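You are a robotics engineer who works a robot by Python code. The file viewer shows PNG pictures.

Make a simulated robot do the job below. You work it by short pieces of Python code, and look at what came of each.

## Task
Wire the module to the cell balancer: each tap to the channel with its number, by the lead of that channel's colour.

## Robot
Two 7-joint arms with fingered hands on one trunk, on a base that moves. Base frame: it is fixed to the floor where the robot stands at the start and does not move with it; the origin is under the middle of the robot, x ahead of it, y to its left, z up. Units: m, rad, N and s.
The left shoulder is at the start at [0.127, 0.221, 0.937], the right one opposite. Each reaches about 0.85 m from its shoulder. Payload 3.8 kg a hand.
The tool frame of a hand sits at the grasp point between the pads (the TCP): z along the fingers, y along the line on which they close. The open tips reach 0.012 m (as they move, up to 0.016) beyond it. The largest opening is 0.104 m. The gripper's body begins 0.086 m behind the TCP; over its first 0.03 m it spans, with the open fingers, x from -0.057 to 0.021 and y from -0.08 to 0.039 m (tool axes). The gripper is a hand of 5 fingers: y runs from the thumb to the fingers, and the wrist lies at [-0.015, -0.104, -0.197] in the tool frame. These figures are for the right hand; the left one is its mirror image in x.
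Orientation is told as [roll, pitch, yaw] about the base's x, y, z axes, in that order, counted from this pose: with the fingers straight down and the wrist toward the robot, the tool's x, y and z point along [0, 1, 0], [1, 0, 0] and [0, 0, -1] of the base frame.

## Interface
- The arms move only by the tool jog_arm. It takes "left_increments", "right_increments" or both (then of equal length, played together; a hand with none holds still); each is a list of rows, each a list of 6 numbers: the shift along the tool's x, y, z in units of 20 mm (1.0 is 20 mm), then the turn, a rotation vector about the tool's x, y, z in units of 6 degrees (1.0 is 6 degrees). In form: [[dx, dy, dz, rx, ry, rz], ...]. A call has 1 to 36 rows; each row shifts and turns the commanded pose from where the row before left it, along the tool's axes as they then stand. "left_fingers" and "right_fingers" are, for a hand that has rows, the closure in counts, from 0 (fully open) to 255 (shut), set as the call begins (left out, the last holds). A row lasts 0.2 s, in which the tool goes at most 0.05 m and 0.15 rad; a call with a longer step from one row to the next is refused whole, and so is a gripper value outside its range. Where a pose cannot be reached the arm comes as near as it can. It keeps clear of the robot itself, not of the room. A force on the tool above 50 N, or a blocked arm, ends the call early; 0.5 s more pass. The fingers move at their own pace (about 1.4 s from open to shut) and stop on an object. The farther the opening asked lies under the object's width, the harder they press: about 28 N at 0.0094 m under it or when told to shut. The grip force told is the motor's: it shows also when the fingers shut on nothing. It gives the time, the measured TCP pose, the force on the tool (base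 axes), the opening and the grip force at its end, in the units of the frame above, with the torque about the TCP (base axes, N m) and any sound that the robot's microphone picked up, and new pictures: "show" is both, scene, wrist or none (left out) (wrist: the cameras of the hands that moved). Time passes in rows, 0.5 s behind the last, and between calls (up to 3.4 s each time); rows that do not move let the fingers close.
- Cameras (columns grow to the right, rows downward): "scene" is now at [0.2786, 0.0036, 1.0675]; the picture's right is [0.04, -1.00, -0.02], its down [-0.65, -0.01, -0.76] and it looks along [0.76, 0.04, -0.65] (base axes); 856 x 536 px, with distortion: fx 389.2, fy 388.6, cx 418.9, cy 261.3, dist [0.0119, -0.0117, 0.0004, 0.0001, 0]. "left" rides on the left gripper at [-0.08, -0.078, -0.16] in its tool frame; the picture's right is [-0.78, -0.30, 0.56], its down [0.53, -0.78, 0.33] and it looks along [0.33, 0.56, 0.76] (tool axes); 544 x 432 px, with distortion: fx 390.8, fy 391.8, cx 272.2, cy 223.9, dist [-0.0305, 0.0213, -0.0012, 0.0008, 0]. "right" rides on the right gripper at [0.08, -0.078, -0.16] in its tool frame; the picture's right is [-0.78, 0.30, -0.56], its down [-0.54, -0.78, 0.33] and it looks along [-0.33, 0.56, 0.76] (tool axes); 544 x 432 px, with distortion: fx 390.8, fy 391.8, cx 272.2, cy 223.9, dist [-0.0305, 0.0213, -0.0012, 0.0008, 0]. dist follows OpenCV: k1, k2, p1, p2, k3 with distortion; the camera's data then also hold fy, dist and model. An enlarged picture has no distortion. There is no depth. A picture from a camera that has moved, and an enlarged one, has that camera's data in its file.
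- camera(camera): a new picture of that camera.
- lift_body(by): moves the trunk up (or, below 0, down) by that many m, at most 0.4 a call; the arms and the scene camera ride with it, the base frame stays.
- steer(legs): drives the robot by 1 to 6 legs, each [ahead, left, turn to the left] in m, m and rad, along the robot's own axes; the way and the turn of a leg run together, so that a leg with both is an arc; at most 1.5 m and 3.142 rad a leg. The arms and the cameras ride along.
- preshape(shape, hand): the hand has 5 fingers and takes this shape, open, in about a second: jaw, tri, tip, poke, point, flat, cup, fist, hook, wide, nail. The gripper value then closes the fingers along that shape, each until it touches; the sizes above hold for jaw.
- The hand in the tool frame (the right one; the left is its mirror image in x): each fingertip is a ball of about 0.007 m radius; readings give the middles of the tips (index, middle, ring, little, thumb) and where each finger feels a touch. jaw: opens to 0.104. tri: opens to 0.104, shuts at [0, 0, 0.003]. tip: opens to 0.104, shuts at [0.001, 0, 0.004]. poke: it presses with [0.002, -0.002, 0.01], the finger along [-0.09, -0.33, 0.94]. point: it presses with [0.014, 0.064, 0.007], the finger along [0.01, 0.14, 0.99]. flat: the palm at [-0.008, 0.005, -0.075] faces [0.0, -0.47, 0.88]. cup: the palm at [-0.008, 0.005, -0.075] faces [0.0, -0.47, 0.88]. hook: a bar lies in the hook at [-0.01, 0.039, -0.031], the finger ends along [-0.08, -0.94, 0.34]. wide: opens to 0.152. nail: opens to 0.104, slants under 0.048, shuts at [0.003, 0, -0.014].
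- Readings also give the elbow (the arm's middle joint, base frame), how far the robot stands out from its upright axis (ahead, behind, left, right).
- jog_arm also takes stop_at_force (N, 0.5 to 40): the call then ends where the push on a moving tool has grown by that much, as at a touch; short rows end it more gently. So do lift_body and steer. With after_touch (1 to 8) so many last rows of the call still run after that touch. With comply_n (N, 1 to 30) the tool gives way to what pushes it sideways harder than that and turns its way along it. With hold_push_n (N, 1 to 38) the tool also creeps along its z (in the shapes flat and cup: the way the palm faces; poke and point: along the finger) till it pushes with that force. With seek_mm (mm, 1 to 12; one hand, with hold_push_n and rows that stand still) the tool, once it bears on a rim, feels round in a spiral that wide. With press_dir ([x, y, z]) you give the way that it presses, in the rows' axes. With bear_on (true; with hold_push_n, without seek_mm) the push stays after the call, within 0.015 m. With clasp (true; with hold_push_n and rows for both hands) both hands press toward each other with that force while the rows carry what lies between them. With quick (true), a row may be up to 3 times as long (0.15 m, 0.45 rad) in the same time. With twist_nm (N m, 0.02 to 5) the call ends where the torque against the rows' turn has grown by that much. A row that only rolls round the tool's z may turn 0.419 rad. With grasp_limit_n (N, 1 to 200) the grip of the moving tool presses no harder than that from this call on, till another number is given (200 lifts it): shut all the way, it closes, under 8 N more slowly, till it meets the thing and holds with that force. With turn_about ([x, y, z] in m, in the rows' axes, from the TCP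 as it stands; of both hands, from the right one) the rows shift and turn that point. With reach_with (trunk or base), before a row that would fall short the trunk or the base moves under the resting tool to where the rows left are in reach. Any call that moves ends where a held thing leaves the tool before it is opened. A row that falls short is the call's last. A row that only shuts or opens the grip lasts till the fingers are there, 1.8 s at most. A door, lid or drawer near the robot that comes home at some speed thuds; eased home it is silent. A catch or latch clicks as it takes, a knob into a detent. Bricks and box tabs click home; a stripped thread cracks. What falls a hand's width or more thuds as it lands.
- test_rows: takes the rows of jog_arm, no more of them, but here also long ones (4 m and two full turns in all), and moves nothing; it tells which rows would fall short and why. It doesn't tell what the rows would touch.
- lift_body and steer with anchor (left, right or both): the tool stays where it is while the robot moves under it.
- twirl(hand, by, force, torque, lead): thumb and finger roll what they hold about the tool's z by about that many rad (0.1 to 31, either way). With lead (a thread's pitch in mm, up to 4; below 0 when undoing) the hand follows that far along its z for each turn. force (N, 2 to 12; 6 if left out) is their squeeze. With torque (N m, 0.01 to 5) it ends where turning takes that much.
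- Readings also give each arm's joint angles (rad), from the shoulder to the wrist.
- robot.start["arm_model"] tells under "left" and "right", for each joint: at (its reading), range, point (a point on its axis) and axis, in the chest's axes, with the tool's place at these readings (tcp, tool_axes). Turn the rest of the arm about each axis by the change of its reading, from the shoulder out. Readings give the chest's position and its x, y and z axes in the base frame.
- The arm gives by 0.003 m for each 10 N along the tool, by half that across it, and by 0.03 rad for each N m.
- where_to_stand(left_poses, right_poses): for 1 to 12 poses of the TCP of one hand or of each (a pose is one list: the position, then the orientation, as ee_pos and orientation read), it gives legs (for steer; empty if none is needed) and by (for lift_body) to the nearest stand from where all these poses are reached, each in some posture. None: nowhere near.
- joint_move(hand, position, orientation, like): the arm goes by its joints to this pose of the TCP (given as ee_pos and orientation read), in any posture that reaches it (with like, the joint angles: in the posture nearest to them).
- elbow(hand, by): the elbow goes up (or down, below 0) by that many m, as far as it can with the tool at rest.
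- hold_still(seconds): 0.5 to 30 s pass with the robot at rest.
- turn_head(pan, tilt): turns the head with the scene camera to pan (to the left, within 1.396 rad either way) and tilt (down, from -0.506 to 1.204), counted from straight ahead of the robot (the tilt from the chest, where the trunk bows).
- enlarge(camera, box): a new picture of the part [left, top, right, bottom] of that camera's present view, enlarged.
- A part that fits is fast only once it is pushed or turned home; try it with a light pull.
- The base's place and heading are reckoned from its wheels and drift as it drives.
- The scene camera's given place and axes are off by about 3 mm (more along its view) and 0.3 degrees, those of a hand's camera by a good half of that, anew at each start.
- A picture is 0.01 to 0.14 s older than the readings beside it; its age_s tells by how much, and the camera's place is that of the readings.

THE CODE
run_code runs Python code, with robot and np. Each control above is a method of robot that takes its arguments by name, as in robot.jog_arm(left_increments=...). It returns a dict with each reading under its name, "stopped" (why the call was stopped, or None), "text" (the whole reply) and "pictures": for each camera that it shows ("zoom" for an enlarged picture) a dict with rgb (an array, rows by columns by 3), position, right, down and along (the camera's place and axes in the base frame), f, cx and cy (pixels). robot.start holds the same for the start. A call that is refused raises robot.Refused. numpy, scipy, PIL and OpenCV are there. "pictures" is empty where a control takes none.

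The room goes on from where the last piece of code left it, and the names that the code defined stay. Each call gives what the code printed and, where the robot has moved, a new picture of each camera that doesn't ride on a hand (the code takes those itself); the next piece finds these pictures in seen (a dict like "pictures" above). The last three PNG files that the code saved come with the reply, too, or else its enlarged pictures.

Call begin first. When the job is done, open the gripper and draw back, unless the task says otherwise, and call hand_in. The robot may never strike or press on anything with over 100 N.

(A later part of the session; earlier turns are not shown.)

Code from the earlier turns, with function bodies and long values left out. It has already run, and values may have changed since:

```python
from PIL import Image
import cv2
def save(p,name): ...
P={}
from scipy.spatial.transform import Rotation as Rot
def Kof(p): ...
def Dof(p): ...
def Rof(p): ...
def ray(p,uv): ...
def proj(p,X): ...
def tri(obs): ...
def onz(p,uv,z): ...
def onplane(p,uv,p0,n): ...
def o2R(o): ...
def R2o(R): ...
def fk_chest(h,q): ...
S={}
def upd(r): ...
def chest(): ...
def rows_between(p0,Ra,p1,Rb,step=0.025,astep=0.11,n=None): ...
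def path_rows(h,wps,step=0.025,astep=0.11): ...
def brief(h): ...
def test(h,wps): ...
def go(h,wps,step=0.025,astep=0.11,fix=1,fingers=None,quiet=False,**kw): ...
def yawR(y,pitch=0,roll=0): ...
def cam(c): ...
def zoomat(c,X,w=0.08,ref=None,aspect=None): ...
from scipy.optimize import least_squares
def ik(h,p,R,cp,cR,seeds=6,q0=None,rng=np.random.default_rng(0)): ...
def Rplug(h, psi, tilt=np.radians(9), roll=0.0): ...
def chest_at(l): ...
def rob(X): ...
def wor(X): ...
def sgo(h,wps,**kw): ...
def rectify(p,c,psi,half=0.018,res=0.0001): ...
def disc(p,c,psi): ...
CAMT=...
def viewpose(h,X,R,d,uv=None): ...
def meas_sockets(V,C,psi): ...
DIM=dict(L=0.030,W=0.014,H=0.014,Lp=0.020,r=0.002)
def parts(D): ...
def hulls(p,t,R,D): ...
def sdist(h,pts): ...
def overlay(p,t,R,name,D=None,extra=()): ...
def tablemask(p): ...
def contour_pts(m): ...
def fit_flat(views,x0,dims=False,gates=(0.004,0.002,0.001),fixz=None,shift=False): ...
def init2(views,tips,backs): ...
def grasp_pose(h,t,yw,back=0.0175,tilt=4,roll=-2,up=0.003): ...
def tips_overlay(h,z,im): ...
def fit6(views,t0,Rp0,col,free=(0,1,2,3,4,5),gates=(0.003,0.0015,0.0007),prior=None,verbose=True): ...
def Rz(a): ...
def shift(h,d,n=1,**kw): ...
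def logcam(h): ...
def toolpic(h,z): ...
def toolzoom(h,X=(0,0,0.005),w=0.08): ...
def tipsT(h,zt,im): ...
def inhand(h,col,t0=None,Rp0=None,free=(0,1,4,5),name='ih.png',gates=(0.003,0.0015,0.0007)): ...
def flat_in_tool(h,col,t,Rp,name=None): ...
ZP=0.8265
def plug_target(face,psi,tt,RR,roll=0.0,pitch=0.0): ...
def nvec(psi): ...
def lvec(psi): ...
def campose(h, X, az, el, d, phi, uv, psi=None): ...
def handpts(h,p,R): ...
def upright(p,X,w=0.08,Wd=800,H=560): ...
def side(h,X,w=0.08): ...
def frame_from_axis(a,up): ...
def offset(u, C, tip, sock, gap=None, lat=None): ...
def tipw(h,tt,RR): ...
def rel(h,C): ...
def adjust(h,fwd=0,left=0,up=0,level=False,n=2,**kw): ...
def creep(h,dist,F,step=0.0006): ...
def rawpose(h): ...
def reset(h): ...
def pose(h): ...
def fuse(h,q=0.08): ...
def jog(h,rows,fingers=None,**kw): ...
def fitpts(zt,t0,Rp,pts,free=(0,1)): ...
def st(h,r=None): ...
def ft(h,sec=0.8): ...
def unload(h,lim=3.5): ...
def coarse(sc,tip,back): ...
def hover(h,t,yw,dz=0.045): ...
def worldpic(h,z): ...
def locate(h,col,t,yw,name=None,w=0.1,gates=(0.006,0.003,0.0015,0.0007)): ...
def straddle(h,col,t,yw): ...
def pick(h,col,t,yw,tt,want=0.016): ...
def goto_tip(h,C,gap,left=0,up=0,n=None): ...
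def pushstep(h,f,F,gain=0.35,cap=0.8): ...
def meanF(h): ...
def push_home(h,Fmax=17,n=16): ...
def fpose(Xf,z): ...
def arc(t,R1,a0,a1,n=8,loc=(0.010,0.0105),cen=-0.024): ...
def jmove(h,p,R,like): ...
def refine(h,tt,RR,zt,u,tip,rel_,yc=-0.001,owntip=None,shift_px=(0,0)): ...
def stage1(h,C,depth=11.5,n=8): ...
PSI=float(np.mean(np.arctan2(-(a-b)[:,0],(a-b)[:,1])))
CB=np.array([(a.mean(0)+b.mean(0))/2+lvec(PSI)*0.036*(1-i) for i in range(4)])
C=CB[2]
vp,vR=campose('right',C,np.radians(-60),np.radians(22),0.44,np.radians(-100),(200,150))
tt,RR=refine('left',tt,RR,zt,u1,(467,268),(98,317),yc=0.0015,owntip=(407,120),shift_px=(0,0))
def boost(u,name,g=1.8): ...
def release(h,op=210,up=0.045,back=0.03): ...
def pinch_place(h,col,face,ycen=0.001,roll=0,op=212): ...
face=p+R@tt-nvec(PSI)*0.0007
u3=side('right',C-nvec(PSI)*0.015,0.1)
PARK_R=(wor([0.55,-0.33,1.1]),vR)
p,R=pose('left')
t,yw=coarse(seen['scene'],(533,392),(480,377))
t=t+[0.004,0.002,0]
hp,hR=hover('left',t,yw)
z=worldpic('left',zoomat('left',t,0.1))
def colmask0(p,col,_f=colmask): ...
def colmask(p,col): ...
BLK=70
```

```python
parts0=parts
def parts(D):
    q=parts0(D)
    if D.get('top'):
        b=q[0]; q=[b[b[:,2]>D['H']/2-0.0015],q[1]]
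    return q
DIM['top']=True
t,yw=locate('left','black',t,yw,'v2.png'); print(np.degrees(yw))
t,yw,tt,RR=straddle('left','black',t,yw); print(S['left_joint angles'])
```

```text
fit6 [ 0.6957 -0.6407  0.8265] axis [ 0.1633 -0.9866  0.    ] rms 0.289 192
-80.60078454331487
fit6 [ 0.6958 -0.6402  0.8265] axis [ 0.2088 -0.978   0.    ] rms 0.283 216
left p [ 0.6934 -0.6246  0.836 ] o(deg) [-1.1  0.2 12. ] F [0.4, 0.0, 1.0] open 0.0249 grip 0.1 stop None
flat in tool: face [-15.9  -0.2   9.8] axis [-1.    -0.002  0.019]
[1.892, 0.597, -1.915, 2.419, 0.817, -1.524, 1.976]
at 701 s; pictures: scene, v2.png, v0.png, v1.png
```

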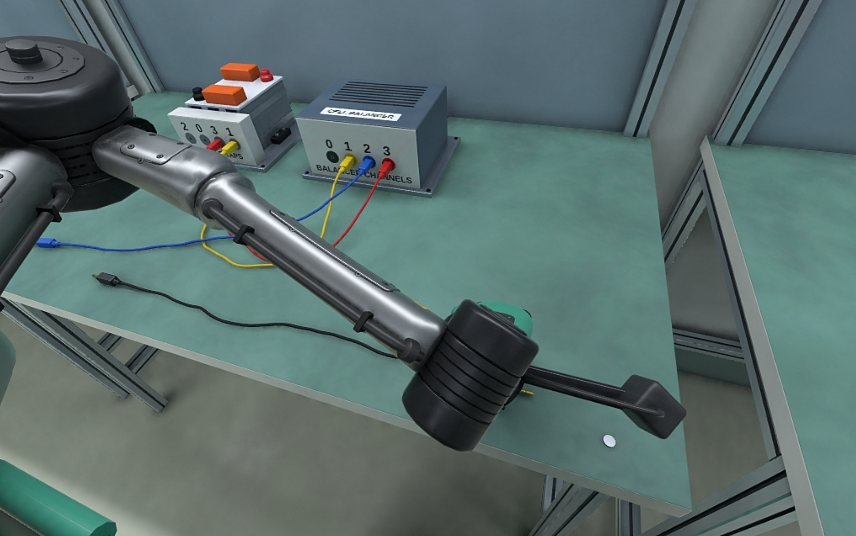

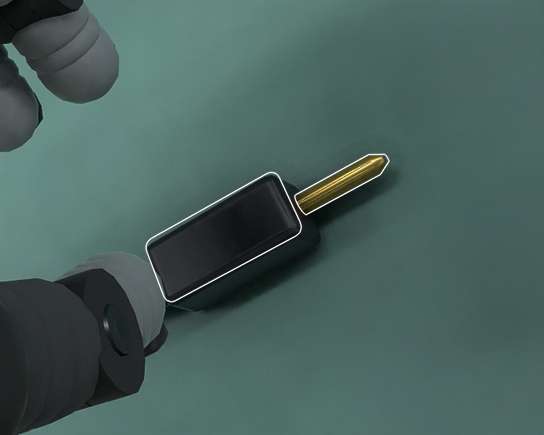

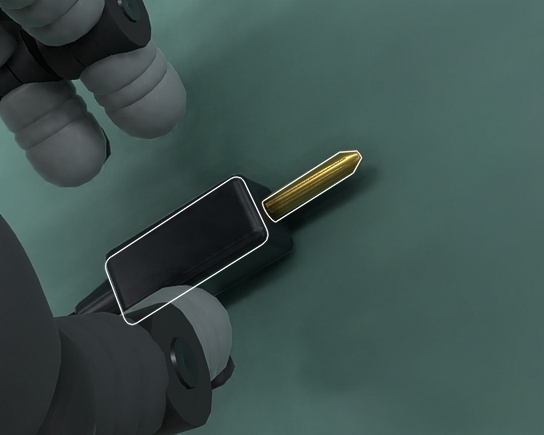

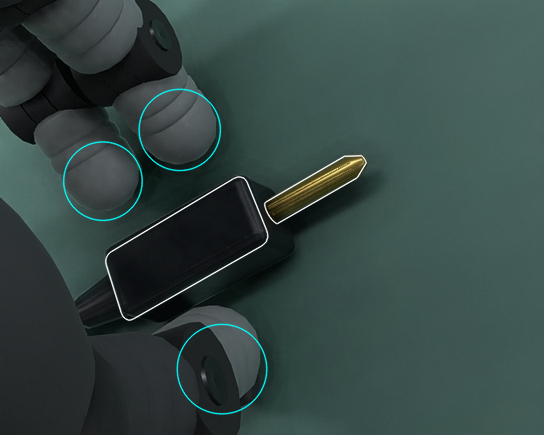

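```python
tt,RR,zt=pick('left','black',t,yw,tt,want=0.0162)
if zt is not None: boost(zt,'v2.png',2.2)
```

```text
[ 0.696  -0.6238  0.8325] [None, None, None, None, [-0.0036, -0.0195, 0.0122]]
[ 0.6965 -0.6237  0.8326] [-0.2, 0.2, 4.7] [None, [0.0134, 0.0138, 0.0122], None, None, [-0.0039, -0.0206, 0.0123]]
[ 0.6963 -0.6238  0.8328] 0.0064 6.3 [[-0.008, 0.0068, 0.0056], [0.0093, 0.0049, 0.0046], None, None, [-0.0009, -0.0088, 0.0054]]
flat in tool: face [-17.2  -1.    6.4] axis [-0.997 -0.08   0.019]
left p [ 0.6949 -0.6232  0.8711] o(deg) [-1.2  0.3 12. ] F [-0.5, 0.6, -0.6] open 0.0064 grip 5.9 stop None
[[-0.0092, 0.0056, 0.0038], [0.0082, 0.0053, 0.0039], None, None, [0.0003, -0.0072, 0.0028]]
in hand: face [-17.3   1.5   6.2] tip [-35.2   1.2   5.4] axis [-0.999 -0.016 -0.044]
at 710 s; pictures: scene, v0.png, v1.png, v2.png
```

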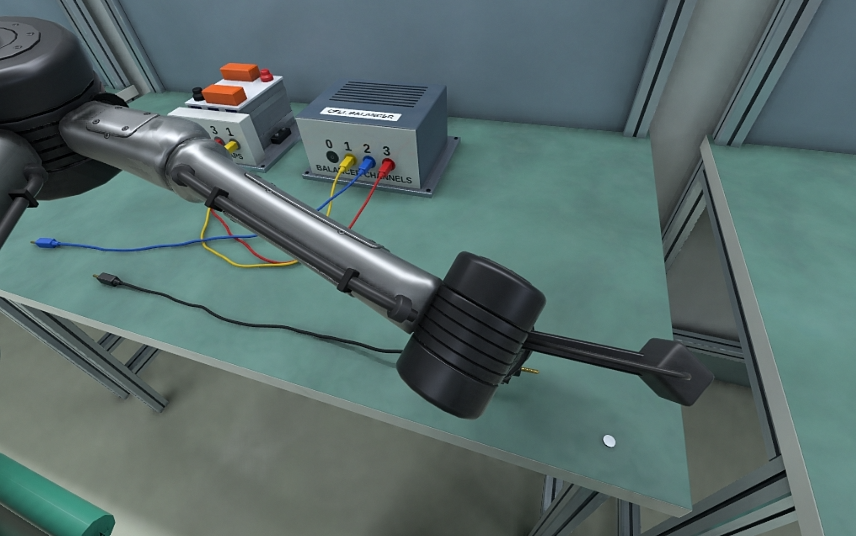

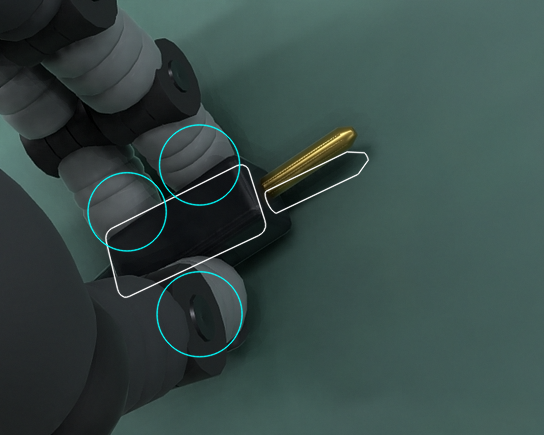

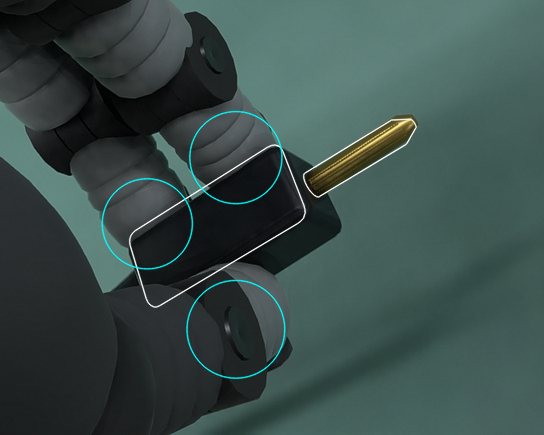

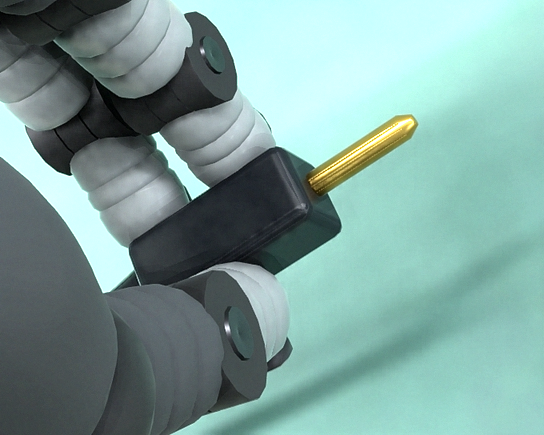

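```python
C=CB[0]; DIM['top']=False
def fitman(zt,t0,Rp0,body,tip,pin=(),free=(0,1,4,5),name='v1.png'):
    free=list(free); body=np.array(body,float); pin=np.array(pin,float).reshape(-1,2)
    def un(x):
        v=np.zeros(6);v[free]=x
        return t0+Rp0@v[:3]/1000,Rp0@Rot.from_rotvec(v[3:]/30).as_matrix()
    def f(x):
        t,R=un(x); H=hulls(zt,t,R,DIM)
        return np.r_[sdist(H[0],body),sdist(H[1],pin) if len(pin) else [],(proj(zt,t+R[:,0]*0.0183)-tip)*1.5 if tip is not None else [],x*0.05]
    s=least_squares(f,np.zeros(len(free))); t,R=un(s.x); print('manual fit',(t*1000).round(1),R[:,0].round(3),s.fun.round(1))
    im=overlay(dict(zt,rgb=np.clip(zt['rgb']*1.8,0,255)),t,R,name); return t,R
BODY=[(130,247),(160,222),(220,184),(276,148),(341,228),(300,257),(300,157)]
tt,RR=fitman(zt,tt,RR,BODY,(417,121),name='v0.png')
tp,tR=plug_target(C-nvec(PSI)*(0.018+0.035),PSI,tt,RR); print(tp,np.degrees(R2o(tR)))
wps=[(np.array([0.74,-0.59,0.89]),yawR(0.4)),(np.array([0.81,-0.48,0.91]),yawR(0.9)),(np.array([0.82,-0.33,0.925]),yawR(1.45))]
r=sgo('left',wps,step=0.012,astep=0.05,fix=0)
if not r['stopped']:
    r=sgo('left',[(tp-nvec(PSI)*0.03+[0,0,0.035],tR),(tp+[0,0,0.015],tR),(tp,tR)],step=0.008,astep=0.05,fix=0)
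    print(S['left_joint angles'],S['left_elbow'])
zt,z=toolzoom('left',(-0.01,0,0.005)); overlay(dict(zt,rgb=np.clip(zt['rgb']*1.8,0,255)),tt,RR,'v1.png'); boost(zt,'v2.png',2.2)
```

```text
manual fit [-17.4   1.    6.2] [-1.     0.023 -0.014] [-0.5 -0.6 -1.9 -0.7 -1.6 -2.6  0.  -0.8  0.   0.  -0.   0.   0.1]
[ 0.8712 -0.2232  0.8804] [ 0.7892  0.163  98.5199]
left p [ 0.8193 -0.33    0.9248] o(deg) [-0.1 -0.2 83.3] F [-0.3, -0.1, -0.2] open 0.0065 grip 5.9 stop None
left p [ 0.8715 -0.223   0.8815] o(deg) [ 0.6  0.3 98.4] F [0.3, -0.1, 0.5] open 0.0065 grip 6.4 stop None
[1.871, 0.768, -1.817, 1.199, 1.121, -1.707, 1.967] [0.5529, -0.2737, 1.1208]
at 721 s; pictures: scene, v0.png, v1.png, v2.png
```

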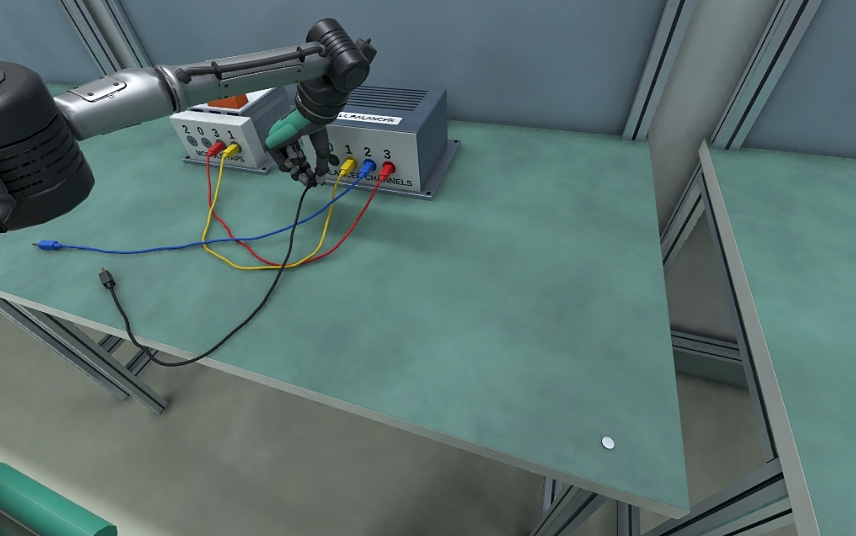

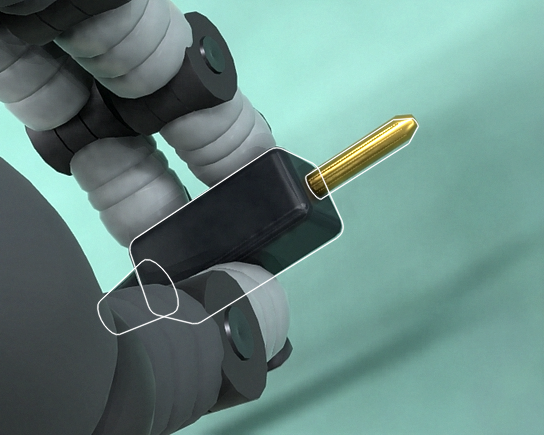

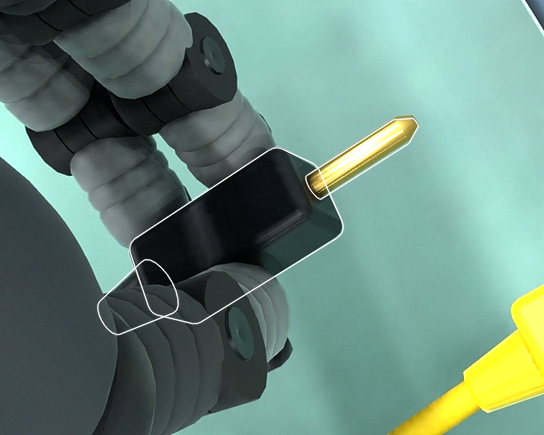

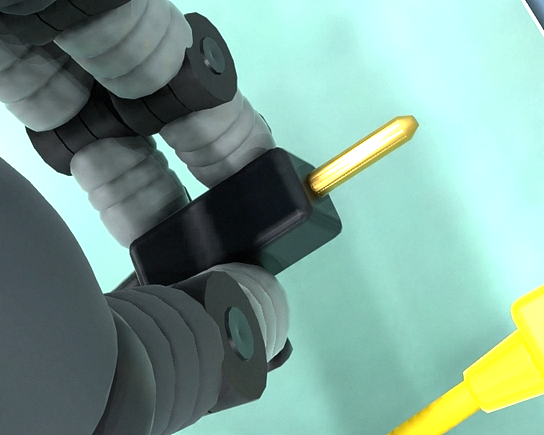

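```python
za=zoomat('scene',onz(seen['scene'],(130,320),ZP),0.35); save(za,'v1.png')
goto_tip('left',C,14,left=0,up=1); rel('left',C)
vp,vR=campose('right',C,np.radians(-60),np.radians(22),0.46,np.radians(-100),(200,150)); print(vp)
sgo('right',[(vp+[-0.03,-0.14,0.10],vR),(vp,vR)],fix=0); print(S['right_joint angles'])
jog('left',[[0]*6]*2)
u1=side('right',C-nvec(PSI)*0.033,0.1); 
p,R=pose('left'); overlay(dict(u1,rgb=np.clip(u1['rgb']*1.6,0,255)),p+R@tt,R@RR,'v2.png',extra=CB); boost(u1,'v0.png',1.8); print(proj(u1,C))
```

```text
model: gap 13.5 left -0.0 up 1.3  yaw -0.0 pitch -0.0 F(fwd,left,up) [-0.2  0.  -0.7] open 0.0065 | 
[ 0.9135 -0.4889  0.9526]
right p [ 0.9136 -0.4881  0.9516] o(deg) [ -8.  -27.8  82.2] F [-0.8, -0.1, -0.2] open 0.0 grip 0.1 stop None
[1.689, 0.365, -1.52, 1.374, 1.784, -0.461, -0.461]
[630.2364 236.2086]
at 727 s; pictures: scene, v1.png, v2.png, v0.png
```

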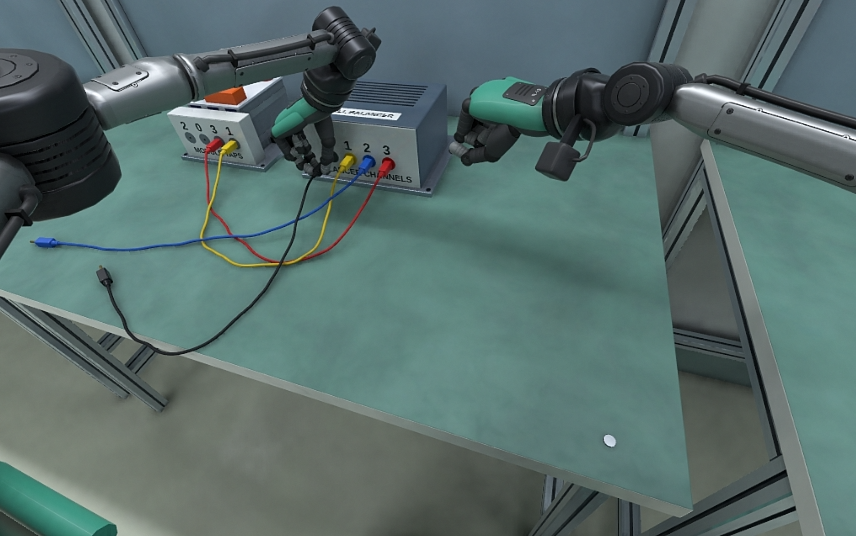

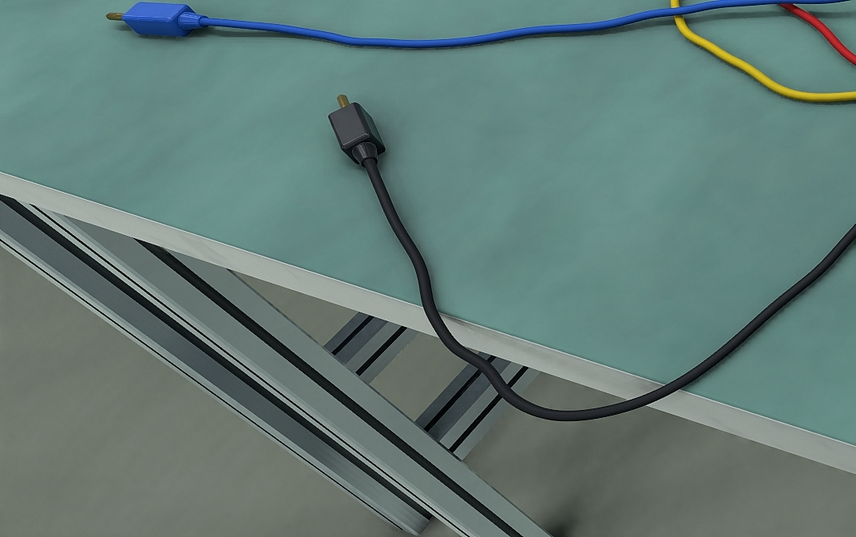

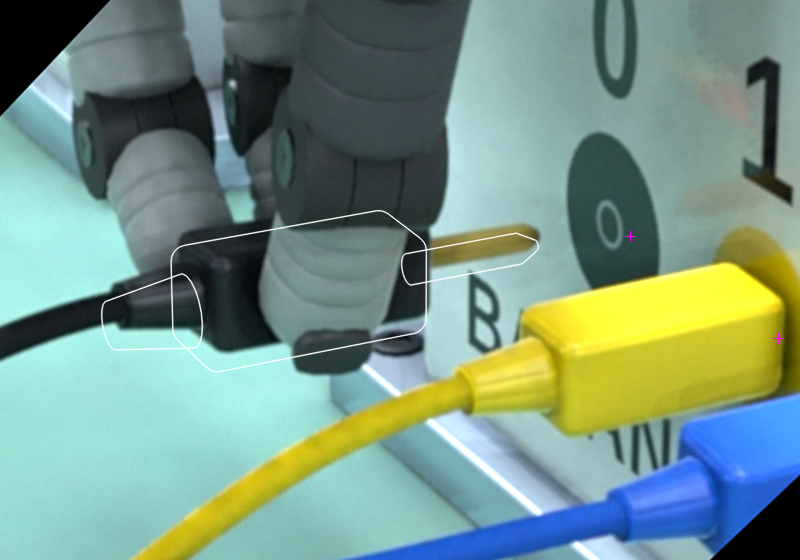

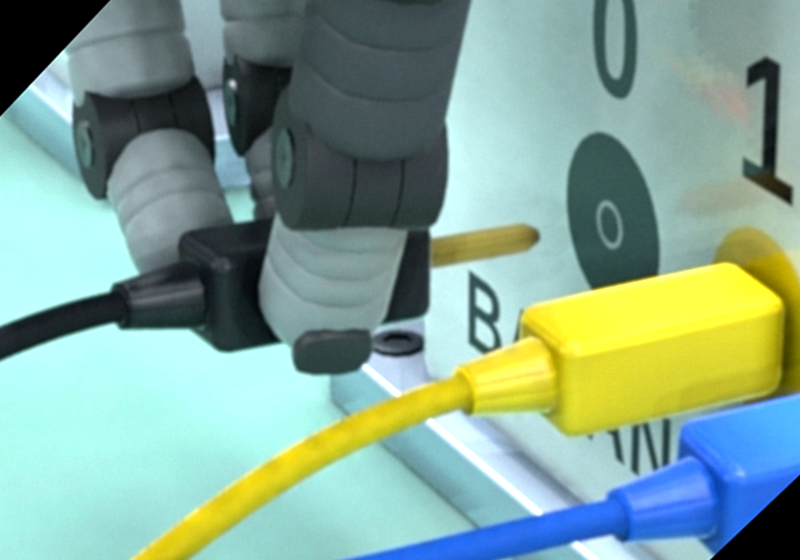

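```python
tt,RR=refine('left',tt,RR,zt,u1,(540,235),(116,305),yc=0.0005,owntip=(417,121),shift_px=(0,-8))
o=offset(u1,C,(540,235),(609,224),lat=0); print(o); rel('left',C)
adjust('left',fwd=0,up=-o[2],level=True); adjust('left',fwd=o[0]-4); rel('left',C)
u2=side('right',C-nvec(PSI)*0.005,0.045); boost(u2,'v0.png',2.2)
```

```text
refined face [-17.8   0.9   6. ] axis [-1.     0.029  0.01 ] res [ 0.3  0.1 -0.4 -0.2 -0.3 -0.2 -0.1  0.2 -0.1  0.1] | world yaw 0.4 pitch -1.4
[10.1789  0.      0.2762]
model: gap 13.3 left 0.4 up 0.8  yaw 0.4 pitch -1.4 F(fwd,left,up) [-0.5 -0.8  0.7] open 0.0073 | 
model: gap 6.5 left 0.5 up 0.3  yaw -0.1 pitch -0.2 F(fwd,left,up) [-0.1  0.3 -0.2] open 0.0073 |
at 729 s; pictures: scene, v0.png
```

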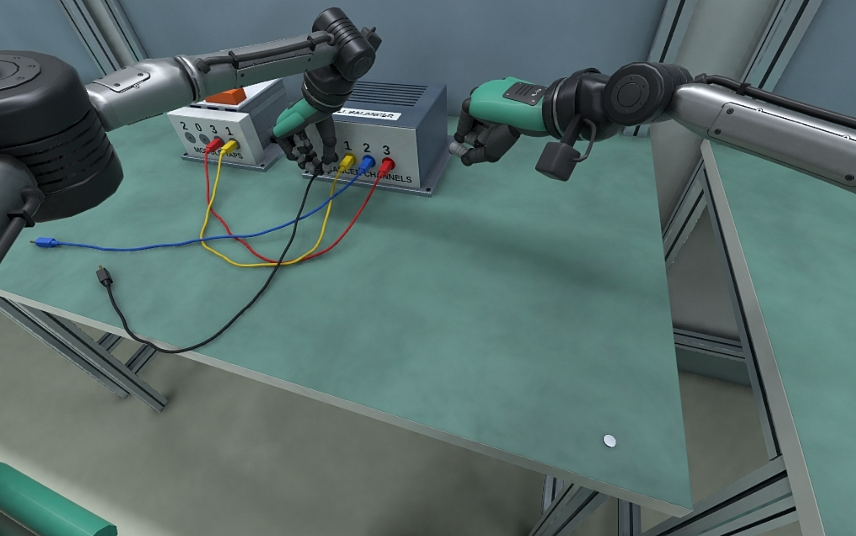

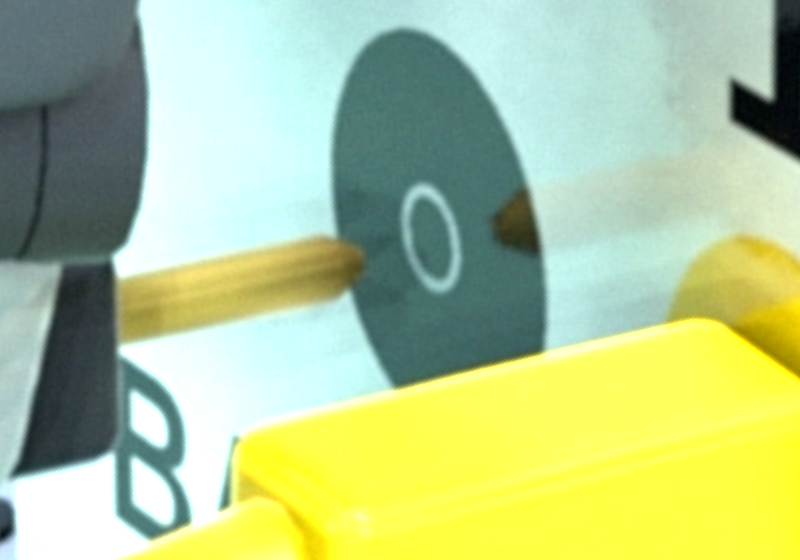

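```python
adjust('left',left=-0.3,up=0.5)
r=creep('left',0.0095,2.5); rel('left',C); print(r.get('left_touch'))
u3=side('right',C-nvec(PSI)*0.02,0.08); boost(u3,'v0.png',1.5)
p,R=pose('left'); d=(p+R@(tt+RR[:,0]*0.018)-C)@nvec(PSI)*1000
if d>1.5 and not r['stopped']:
    stage1('left',C,depth=9.5)
    u3=side('right',C-nvec(PSI)*0.02,0.08); boost(u3,'v1.png',1.5)
```

```text
model: gap -2.7 left 0.1 up 1.2  yaw -0.1 pitch -0.3 F(fwd,left,up) [-0.3  0.1  0.5] open 0.0073 | 
[[-0.0086, 0.0051, 0.0039], [0.0078, 0.0038, 0.0038], None, None, [0.0002, -0.0076, 0.0032]]
[-2.3  0.3 -0.5] 3.6 0.0073 
[-3.2  0.4  0.2] 5.4 0.0073 
[-3.4  0.4  0.2] 6.2 0.0058 
[-2.3 -0.5 -0.2] 8.2 0.0056 
[-2.5 -0.1  0.2] 9.4 0.0056 
[-4.6  0.5  0. ] 10.1 0.0055 
[[-0.0076, 0.0045, 0.0039], [0.0083, 0.0044, 0.0046], None, None, [0.0001, -0.0088, 0.0039]]
at 743 s; pictures: scene, v0.png, v1.png
```

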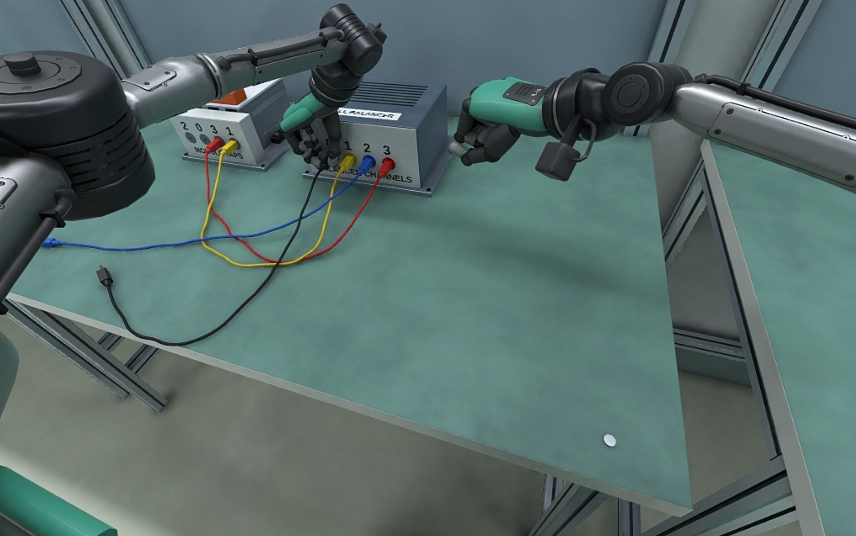

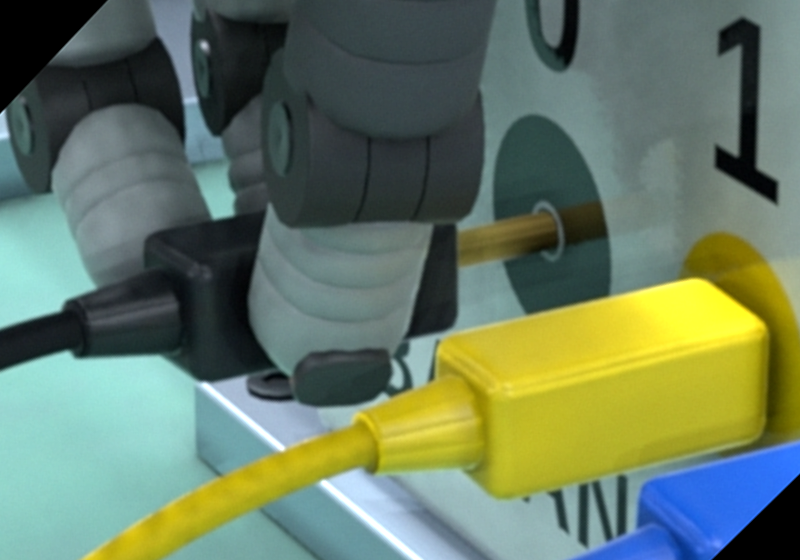

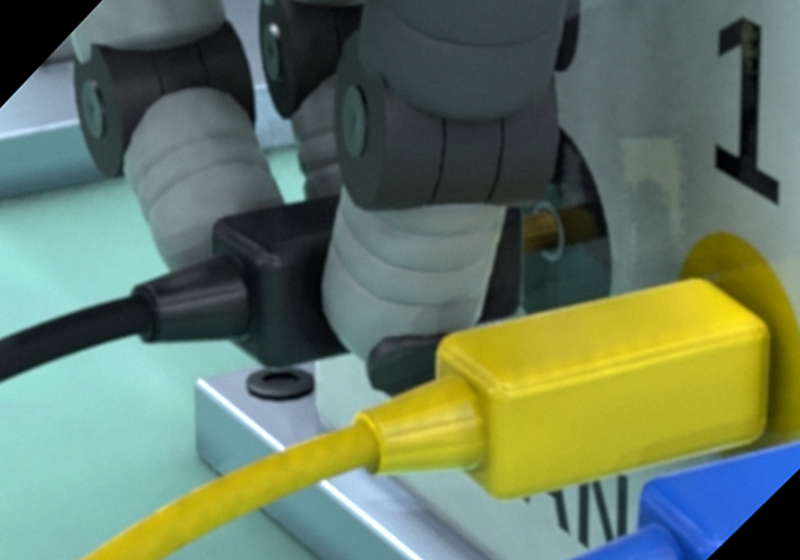

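```python
def colmask(p,col):
    if col!='black': return colmask0(p,col)
    im=cv2.GaussianBlur(np.asarray(p['rgb']).astype(np.float32),(0,0),1.0)+3
    r,g,b=im[...,0],im[...,1],im[...,2]
    gold=(r>1.35*b)&(g>1.25*b)&(r>0.95*g)
    tab=np.median(g[(g>1.2*r)])
    m=((g<1.15*r)&(g<BLK)|gold|(g<DARK*tab)).astype(np.uint8)
    return cv2.morphologyEx(m,cv2.MORPH_CLOSE,np.ones((5,5),np.uint8))
BLK=110; DARK=0.6
p,R=pose('left'); face=p+R@tt-nvec(PSI)*0.0007; print(Rz(PSI).T@(face-C)*1000); face[2]=0.875
release('left',op=212)
f2=pinch_place('left','black',face,ycen=0.001,roll=0,op=214)
u3=side('right',C-nvec(PSI)*0.028,0.08); boost(u3,'v2.png',1.5)
```

```text
[-7.9754 -0.0368  1.5592]
tcp [ 0.9143 -0.2154  0.8814] F(fwd,left,up) [-0.3  0.8  1. ] open 0.0178 grip 0.0 |  
   touch None
fit6 [ 0.9322 -0.2116  0.875 ] axis [0.9824 0.1865 0.    ] rms 0.228 329
  moved [-0.2253  0.4778  0.    ] yaw 0.9
fit6 [ 0.9314 -0.2126  0.875 ] axis [0.9823 0.1874 0.    ] rms 0.238 318
  moved [-1.2712 -0.3918  0.    ] yaw 1.0
at 757 s; pictures: scene, v0.png, v1.png, v2.png
```

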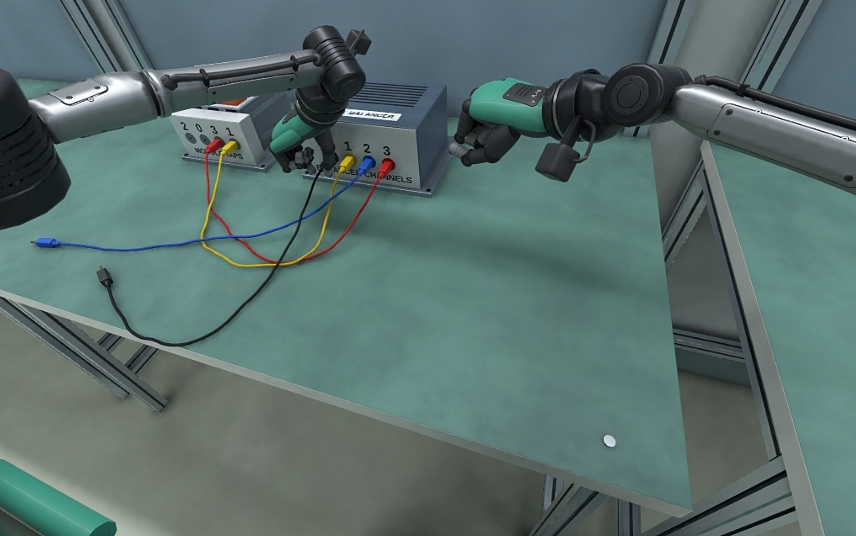

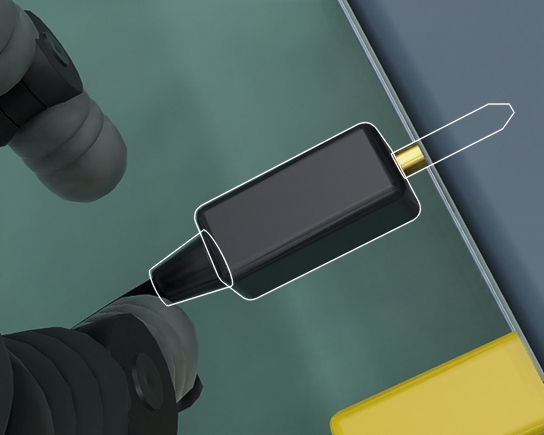

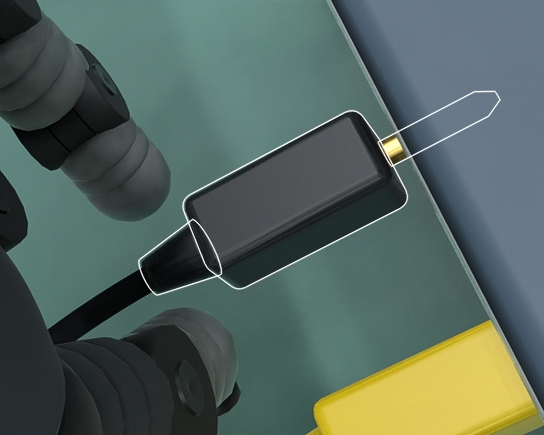

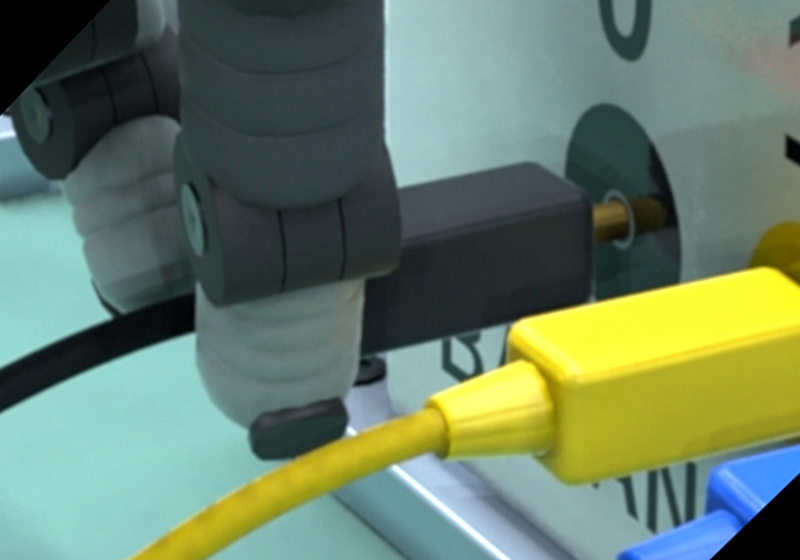

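```python
push_home('left',n=24)
u3=side('right',C-nvec(PSI)*0.015,0.08); boost(u3,'v2.png',1.6)
```

```text
tcp [ 0.892  -0.2208  0.8788] F(fwd,left,up) [-2.4  2.2  1.3] open 0.0 grip 8.1 |  
   touch [[-0.0025, 0.0014, 0.0051], None, None, None, [-0.0007, -0.0039, 0.0053]]
[-3.7  1.1  1.4] [ 0.9  1.8 -0.6] 
[-7.   0.9  0.6] [2.6 1.9 1. ] 
[-6.5  1.   0.6] [2.6 2.  1. ] 
[-8.5  1.   1.4] [2.2 3.5 1. ] 
[-9.4  0.9  0.3] [5.2 2.6 2.1] 
[-9.2  1.   0.4] [5.2 2.6 2.1] 
[-11.3   0.    1.2] [7.1 3.7 1.1] 
[-11.4   0.9   1.1] [7.4 3.7 1.1] 
[-10.9  -0.    1.1] [9.  4.  1.9] 
[-10.8  -1.1   0.2] [9.5 4.6 3.1] 
[-9.4  0.5  0.5] [11.3  3.6  0.7] 
[-12.2   0.7   1. ] [11.8  3.5  0.8] 
[-14.    0.1   0.9] [12.2  4.4  1.2] 
[-14.6  -0.2   0.3] [12.3  4.5  1.5] 
[-17.1  -0.9   0.9] [12.7  4.7  1.4] 
[-18.2  -0.4   0.1] [13.5  5.6  1.8] 
[-18.   -0.3   0. ] [13.5  5.6  1.9] 
[[-0.0042, 0.0035, 0.0041], None, None, None, [0.0043, -0.0042, 0.0039]]
at 789 s; pictures: scene, v2.png
```

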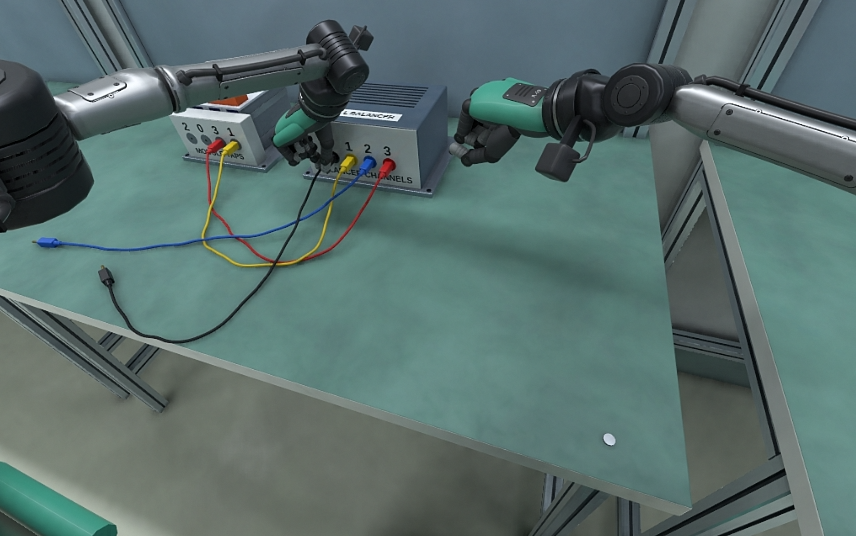

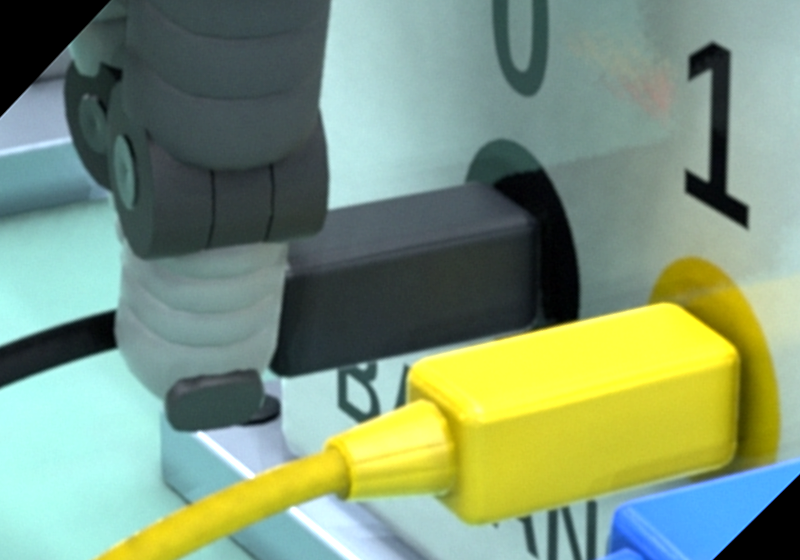

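```python
release('left',op=214,up=0.05,back=0.01)
u3=side('right',CB[1:3].mean(0)-nvec(PSI)*0.018,0.13); boost(u3,'v0.png',1.4)
sgo('right',[(wor([0.55,-0.33,1.1]),vR)],fix=0)
def graze(h,Cs,standoff=0.008):
    s=1 if h=='left' else -1
    R=Rplug(h,PSI,np.radians(10),0); mid=Cs.mean(0)
    camp=mid-nvec(PSI)*standoff+[0,0,0.25]-lvec(PSI)*s*0.07
    p=camp-R@CAMT[h][0]; sgo(h,[(p,R)],fix=0)
    out=[]
    for k in (0,2):
        X=Cs[k:k+2].mean(0)-nvec(PSI)*0.012
        z=zoomat(h,X,0.085); out.append(z)
    return out
for i,z in enumerate(graze('left',CB,0.012)): Image.fromarray(np.clip(z['rgb']*1.3,0,255).astype(np.uint8)).resize((816,652),Image.BICUBIC).save('v%d.png'%(i+1))
```

```text
tcp [ 0.8985 -0.2157  0.8809] F(fwd,left,up) [0.3 0.  0.4] open 0.0178 grip 0.0 |  
   touch None
right p [ 0.9216 -0.9537  1.0993] o(deg) [ -8.1 -27.9  82. ] F [-0.3, 0.6, 0.9] open 0.0 grip 0.0 stop None
left p [ 0.8862 -0.2665  0.9523] o(deg) [-10.   -0.1  99.8] F [-0.3, 1.1, 0.3] open 0.0178 grip 0.0 stop None
at 801 s; pictures: scene, v0.png, v1.png, v2.png
```

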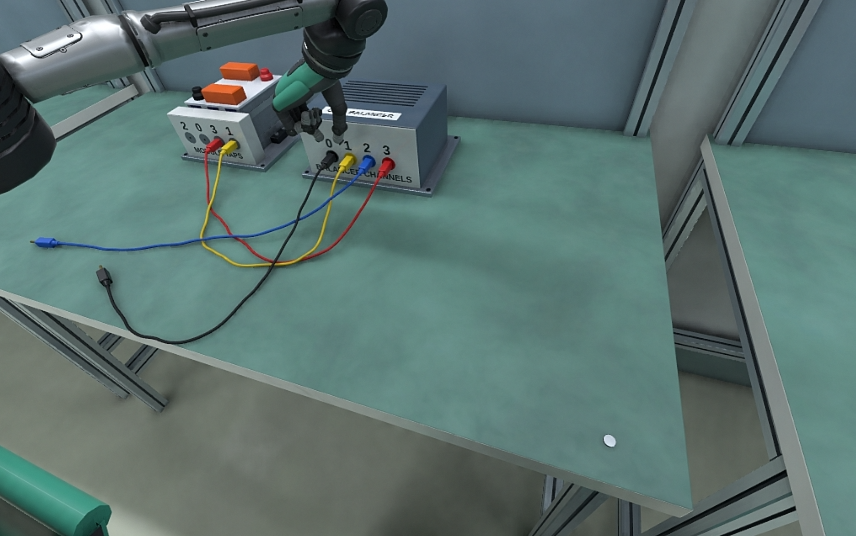

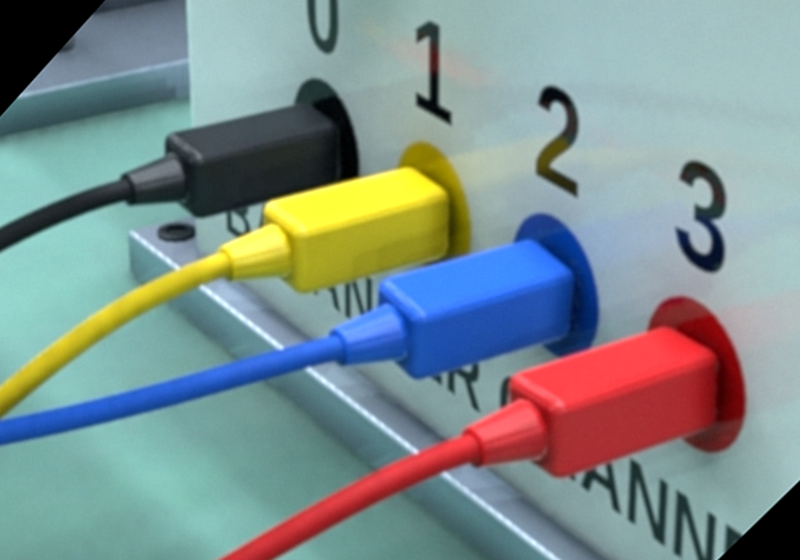

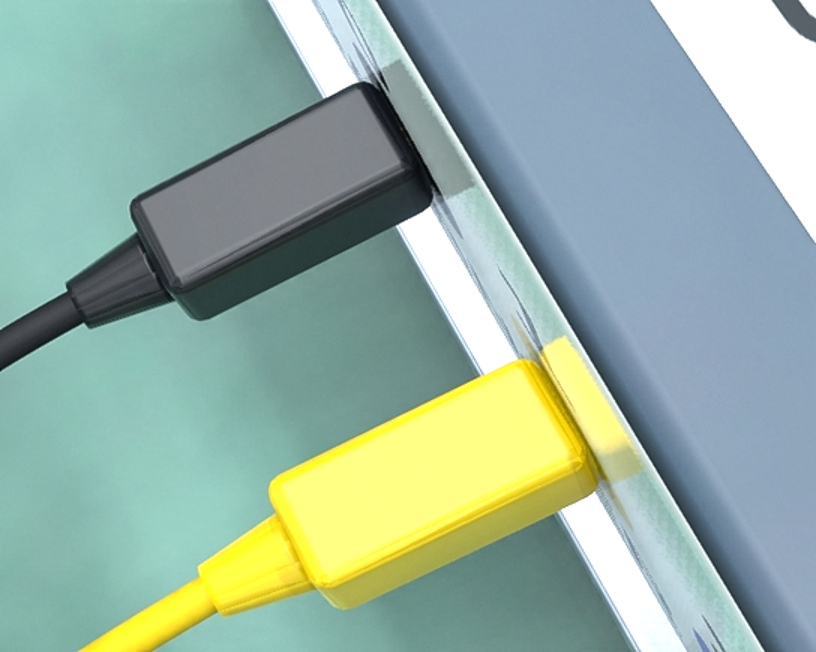

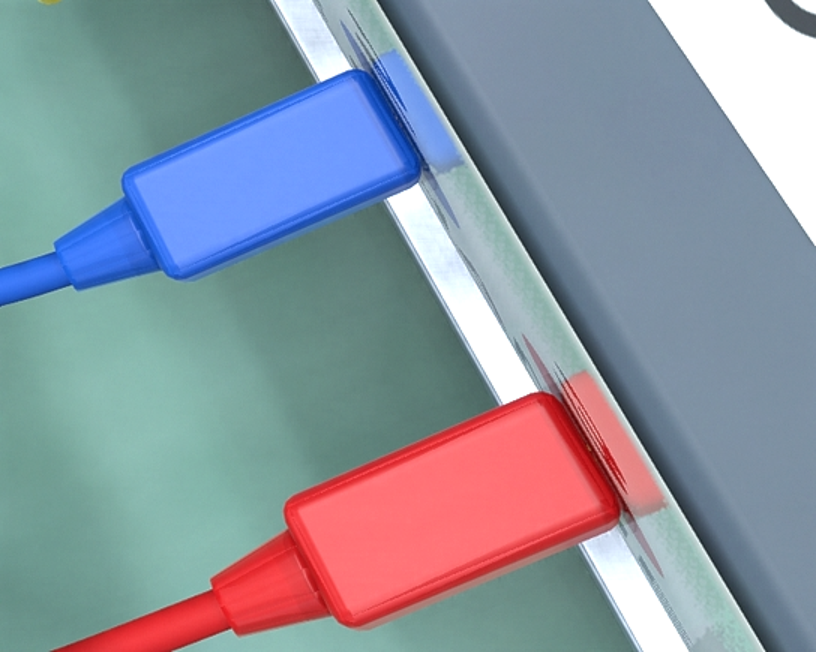

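```python
p,R=pose('left')
sgo('left',[(p-nvec(PSI)*0.05+[0,0,0.03],R),(wor([0.52,0.33,1.08]),yawR(PSI+0.2))],fix=0)
sgo('right',[(wor([0.52,-0.33,1.08]),yawR(PSI-0.2))],fix=0)
print(S['left_joint angles'],S['right_joint angles'])
r=upd(robot.steer(legs=[[-0.05,0,0],[0,0.98,0]])); print(r['stopped'],S['robot x, y, heading'],S['stands out'])
reset('left');reset('right')
r=upd(robot.turn_head(pan=-0.1,tilt=0.75)); P['d4']=r['pictures']['scene']
```

```text
left p [ 0.7886 -0.3076  1.08  ] o(deg) [-0.1  0.1 21.1] F [-0.2, 0.0, 0.4] open 0.0178 grip 0.0 stop None
right p [ 0.8918 -0.9585  1.0796] o(deg) [ 0.  -0.5 -2.2] F [-0.3, -0.2, 0.6] open 0.0 grip 0.0 stop None
[2.255, 1.288, -1.593, 1.913, 1.377, -1.504, 0.812] [1.897, 1.271, -1.187, 1.939, 1.299, -1.593, 0.801]
None [0.1259, 0.2152, 0.177] [0.565, 0.354, 0.559, 0.563]
at 816 s; pictures: scene
```

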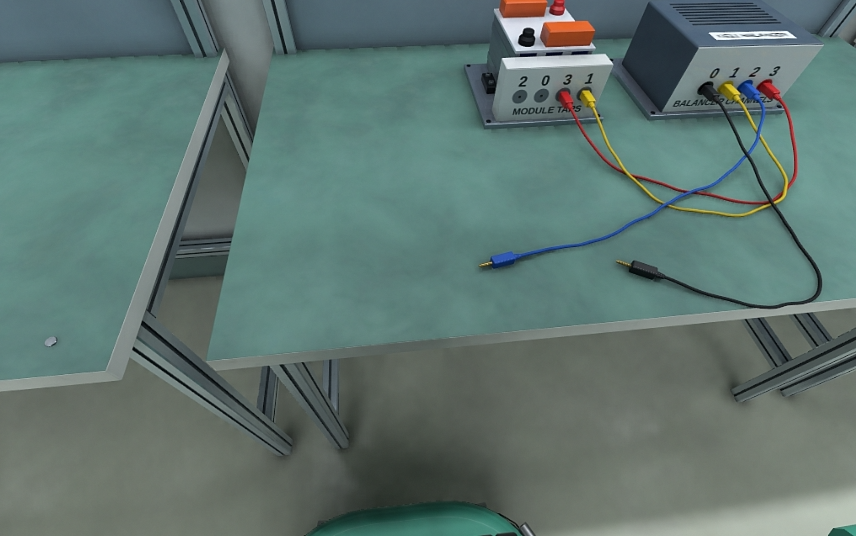

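```python
p=P['d4']; M={}
for n,uv,z in [('leg',(343,448),0),('edgeL',(207,361),0.82),('edgeR',(850,300),0.82),('t2',(520,96),0.874),('t0',(542,95),0.874),('blue',(503,260),ZP),('black',(645,270),ZP)]:
    M[n]=onz(p,uv,z); print(n,rob(M[n]))
e=rob(M['edgeL']); t2=rob(M['t2'])
fw=float(np.clip(e[0]-0.308,0,0.07)); lf=float(t2[1]+0.275); print(fw,lf)
r=upd(robot.steer(legs=[[fw,lf,0]])); print(r['stopped'],S['robot x, y, heading'])
reset('left');reset('right')
r=upd(robot.turn_head(pan=-0.4,tilt=0.62)); th=S['robot x, y, heading'][2]
cc=M['t0']*1.3-M['t2']*0.3
upd(robot.preshape(shape='tri',hand='right')); jog('right',[[0]*6]*6,fingers=195)
cands=[viewpose('right',cc,yawR(th+yw,pt),d) for yw,pt,d in [(-0.76,0,0.33),(-0.2,0.0,0.33),(0.35,-0.2,0.35)]]
V=[]
for i in [2,1,0]:
    sgo('right',[cands[i]],fix=0); jog('right',[[0]*6]*2)
    z=worldpic('right',zoomat('right',cc,0.17)); V.append(z); save(z,'v%d.png'%len(V))
```

```text
leg [0.405 0.16  0.   ]
edgeL [0.3443 0.1901 0.82  ]
edgeR [ 0.3518 -0.5684  0.82  ]
t2 [ 0.7293 -0.2374  0.874 ]
t0 [ 0.7296 -0.2739  0.874 ]
blue [ 0.4435 -0.1534  0.8265]
black [ 0.413  -0.3275  0.8265]
0.036342629837194884 0.03756138455823971
None [0.1578, 0.2568, 0.175]
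right p [ 0.8144 -0.0844  0.976 ] o(deg) [  0.2 -11.6  30.3] F [-0.1, 0.7, 0.5] open 0.0233 grip 0.1 stop None
right p [ 0.7829 -0.0211  0.9855] o(deg) [ 0.2 -0.1 -1.7] F [0.6, -0.6, -0.1] open 0.0233 grip 0.0 stop None
right p [0.7554 0.0511 0.9845] o(deg) [ -0.3   0.  -33.5] F [1.4, 0.3, -0.5] open 0.0233 grip 0.1 stop None
at 829 s; pictures: scene, v1.png, v2.png, v3.png
```

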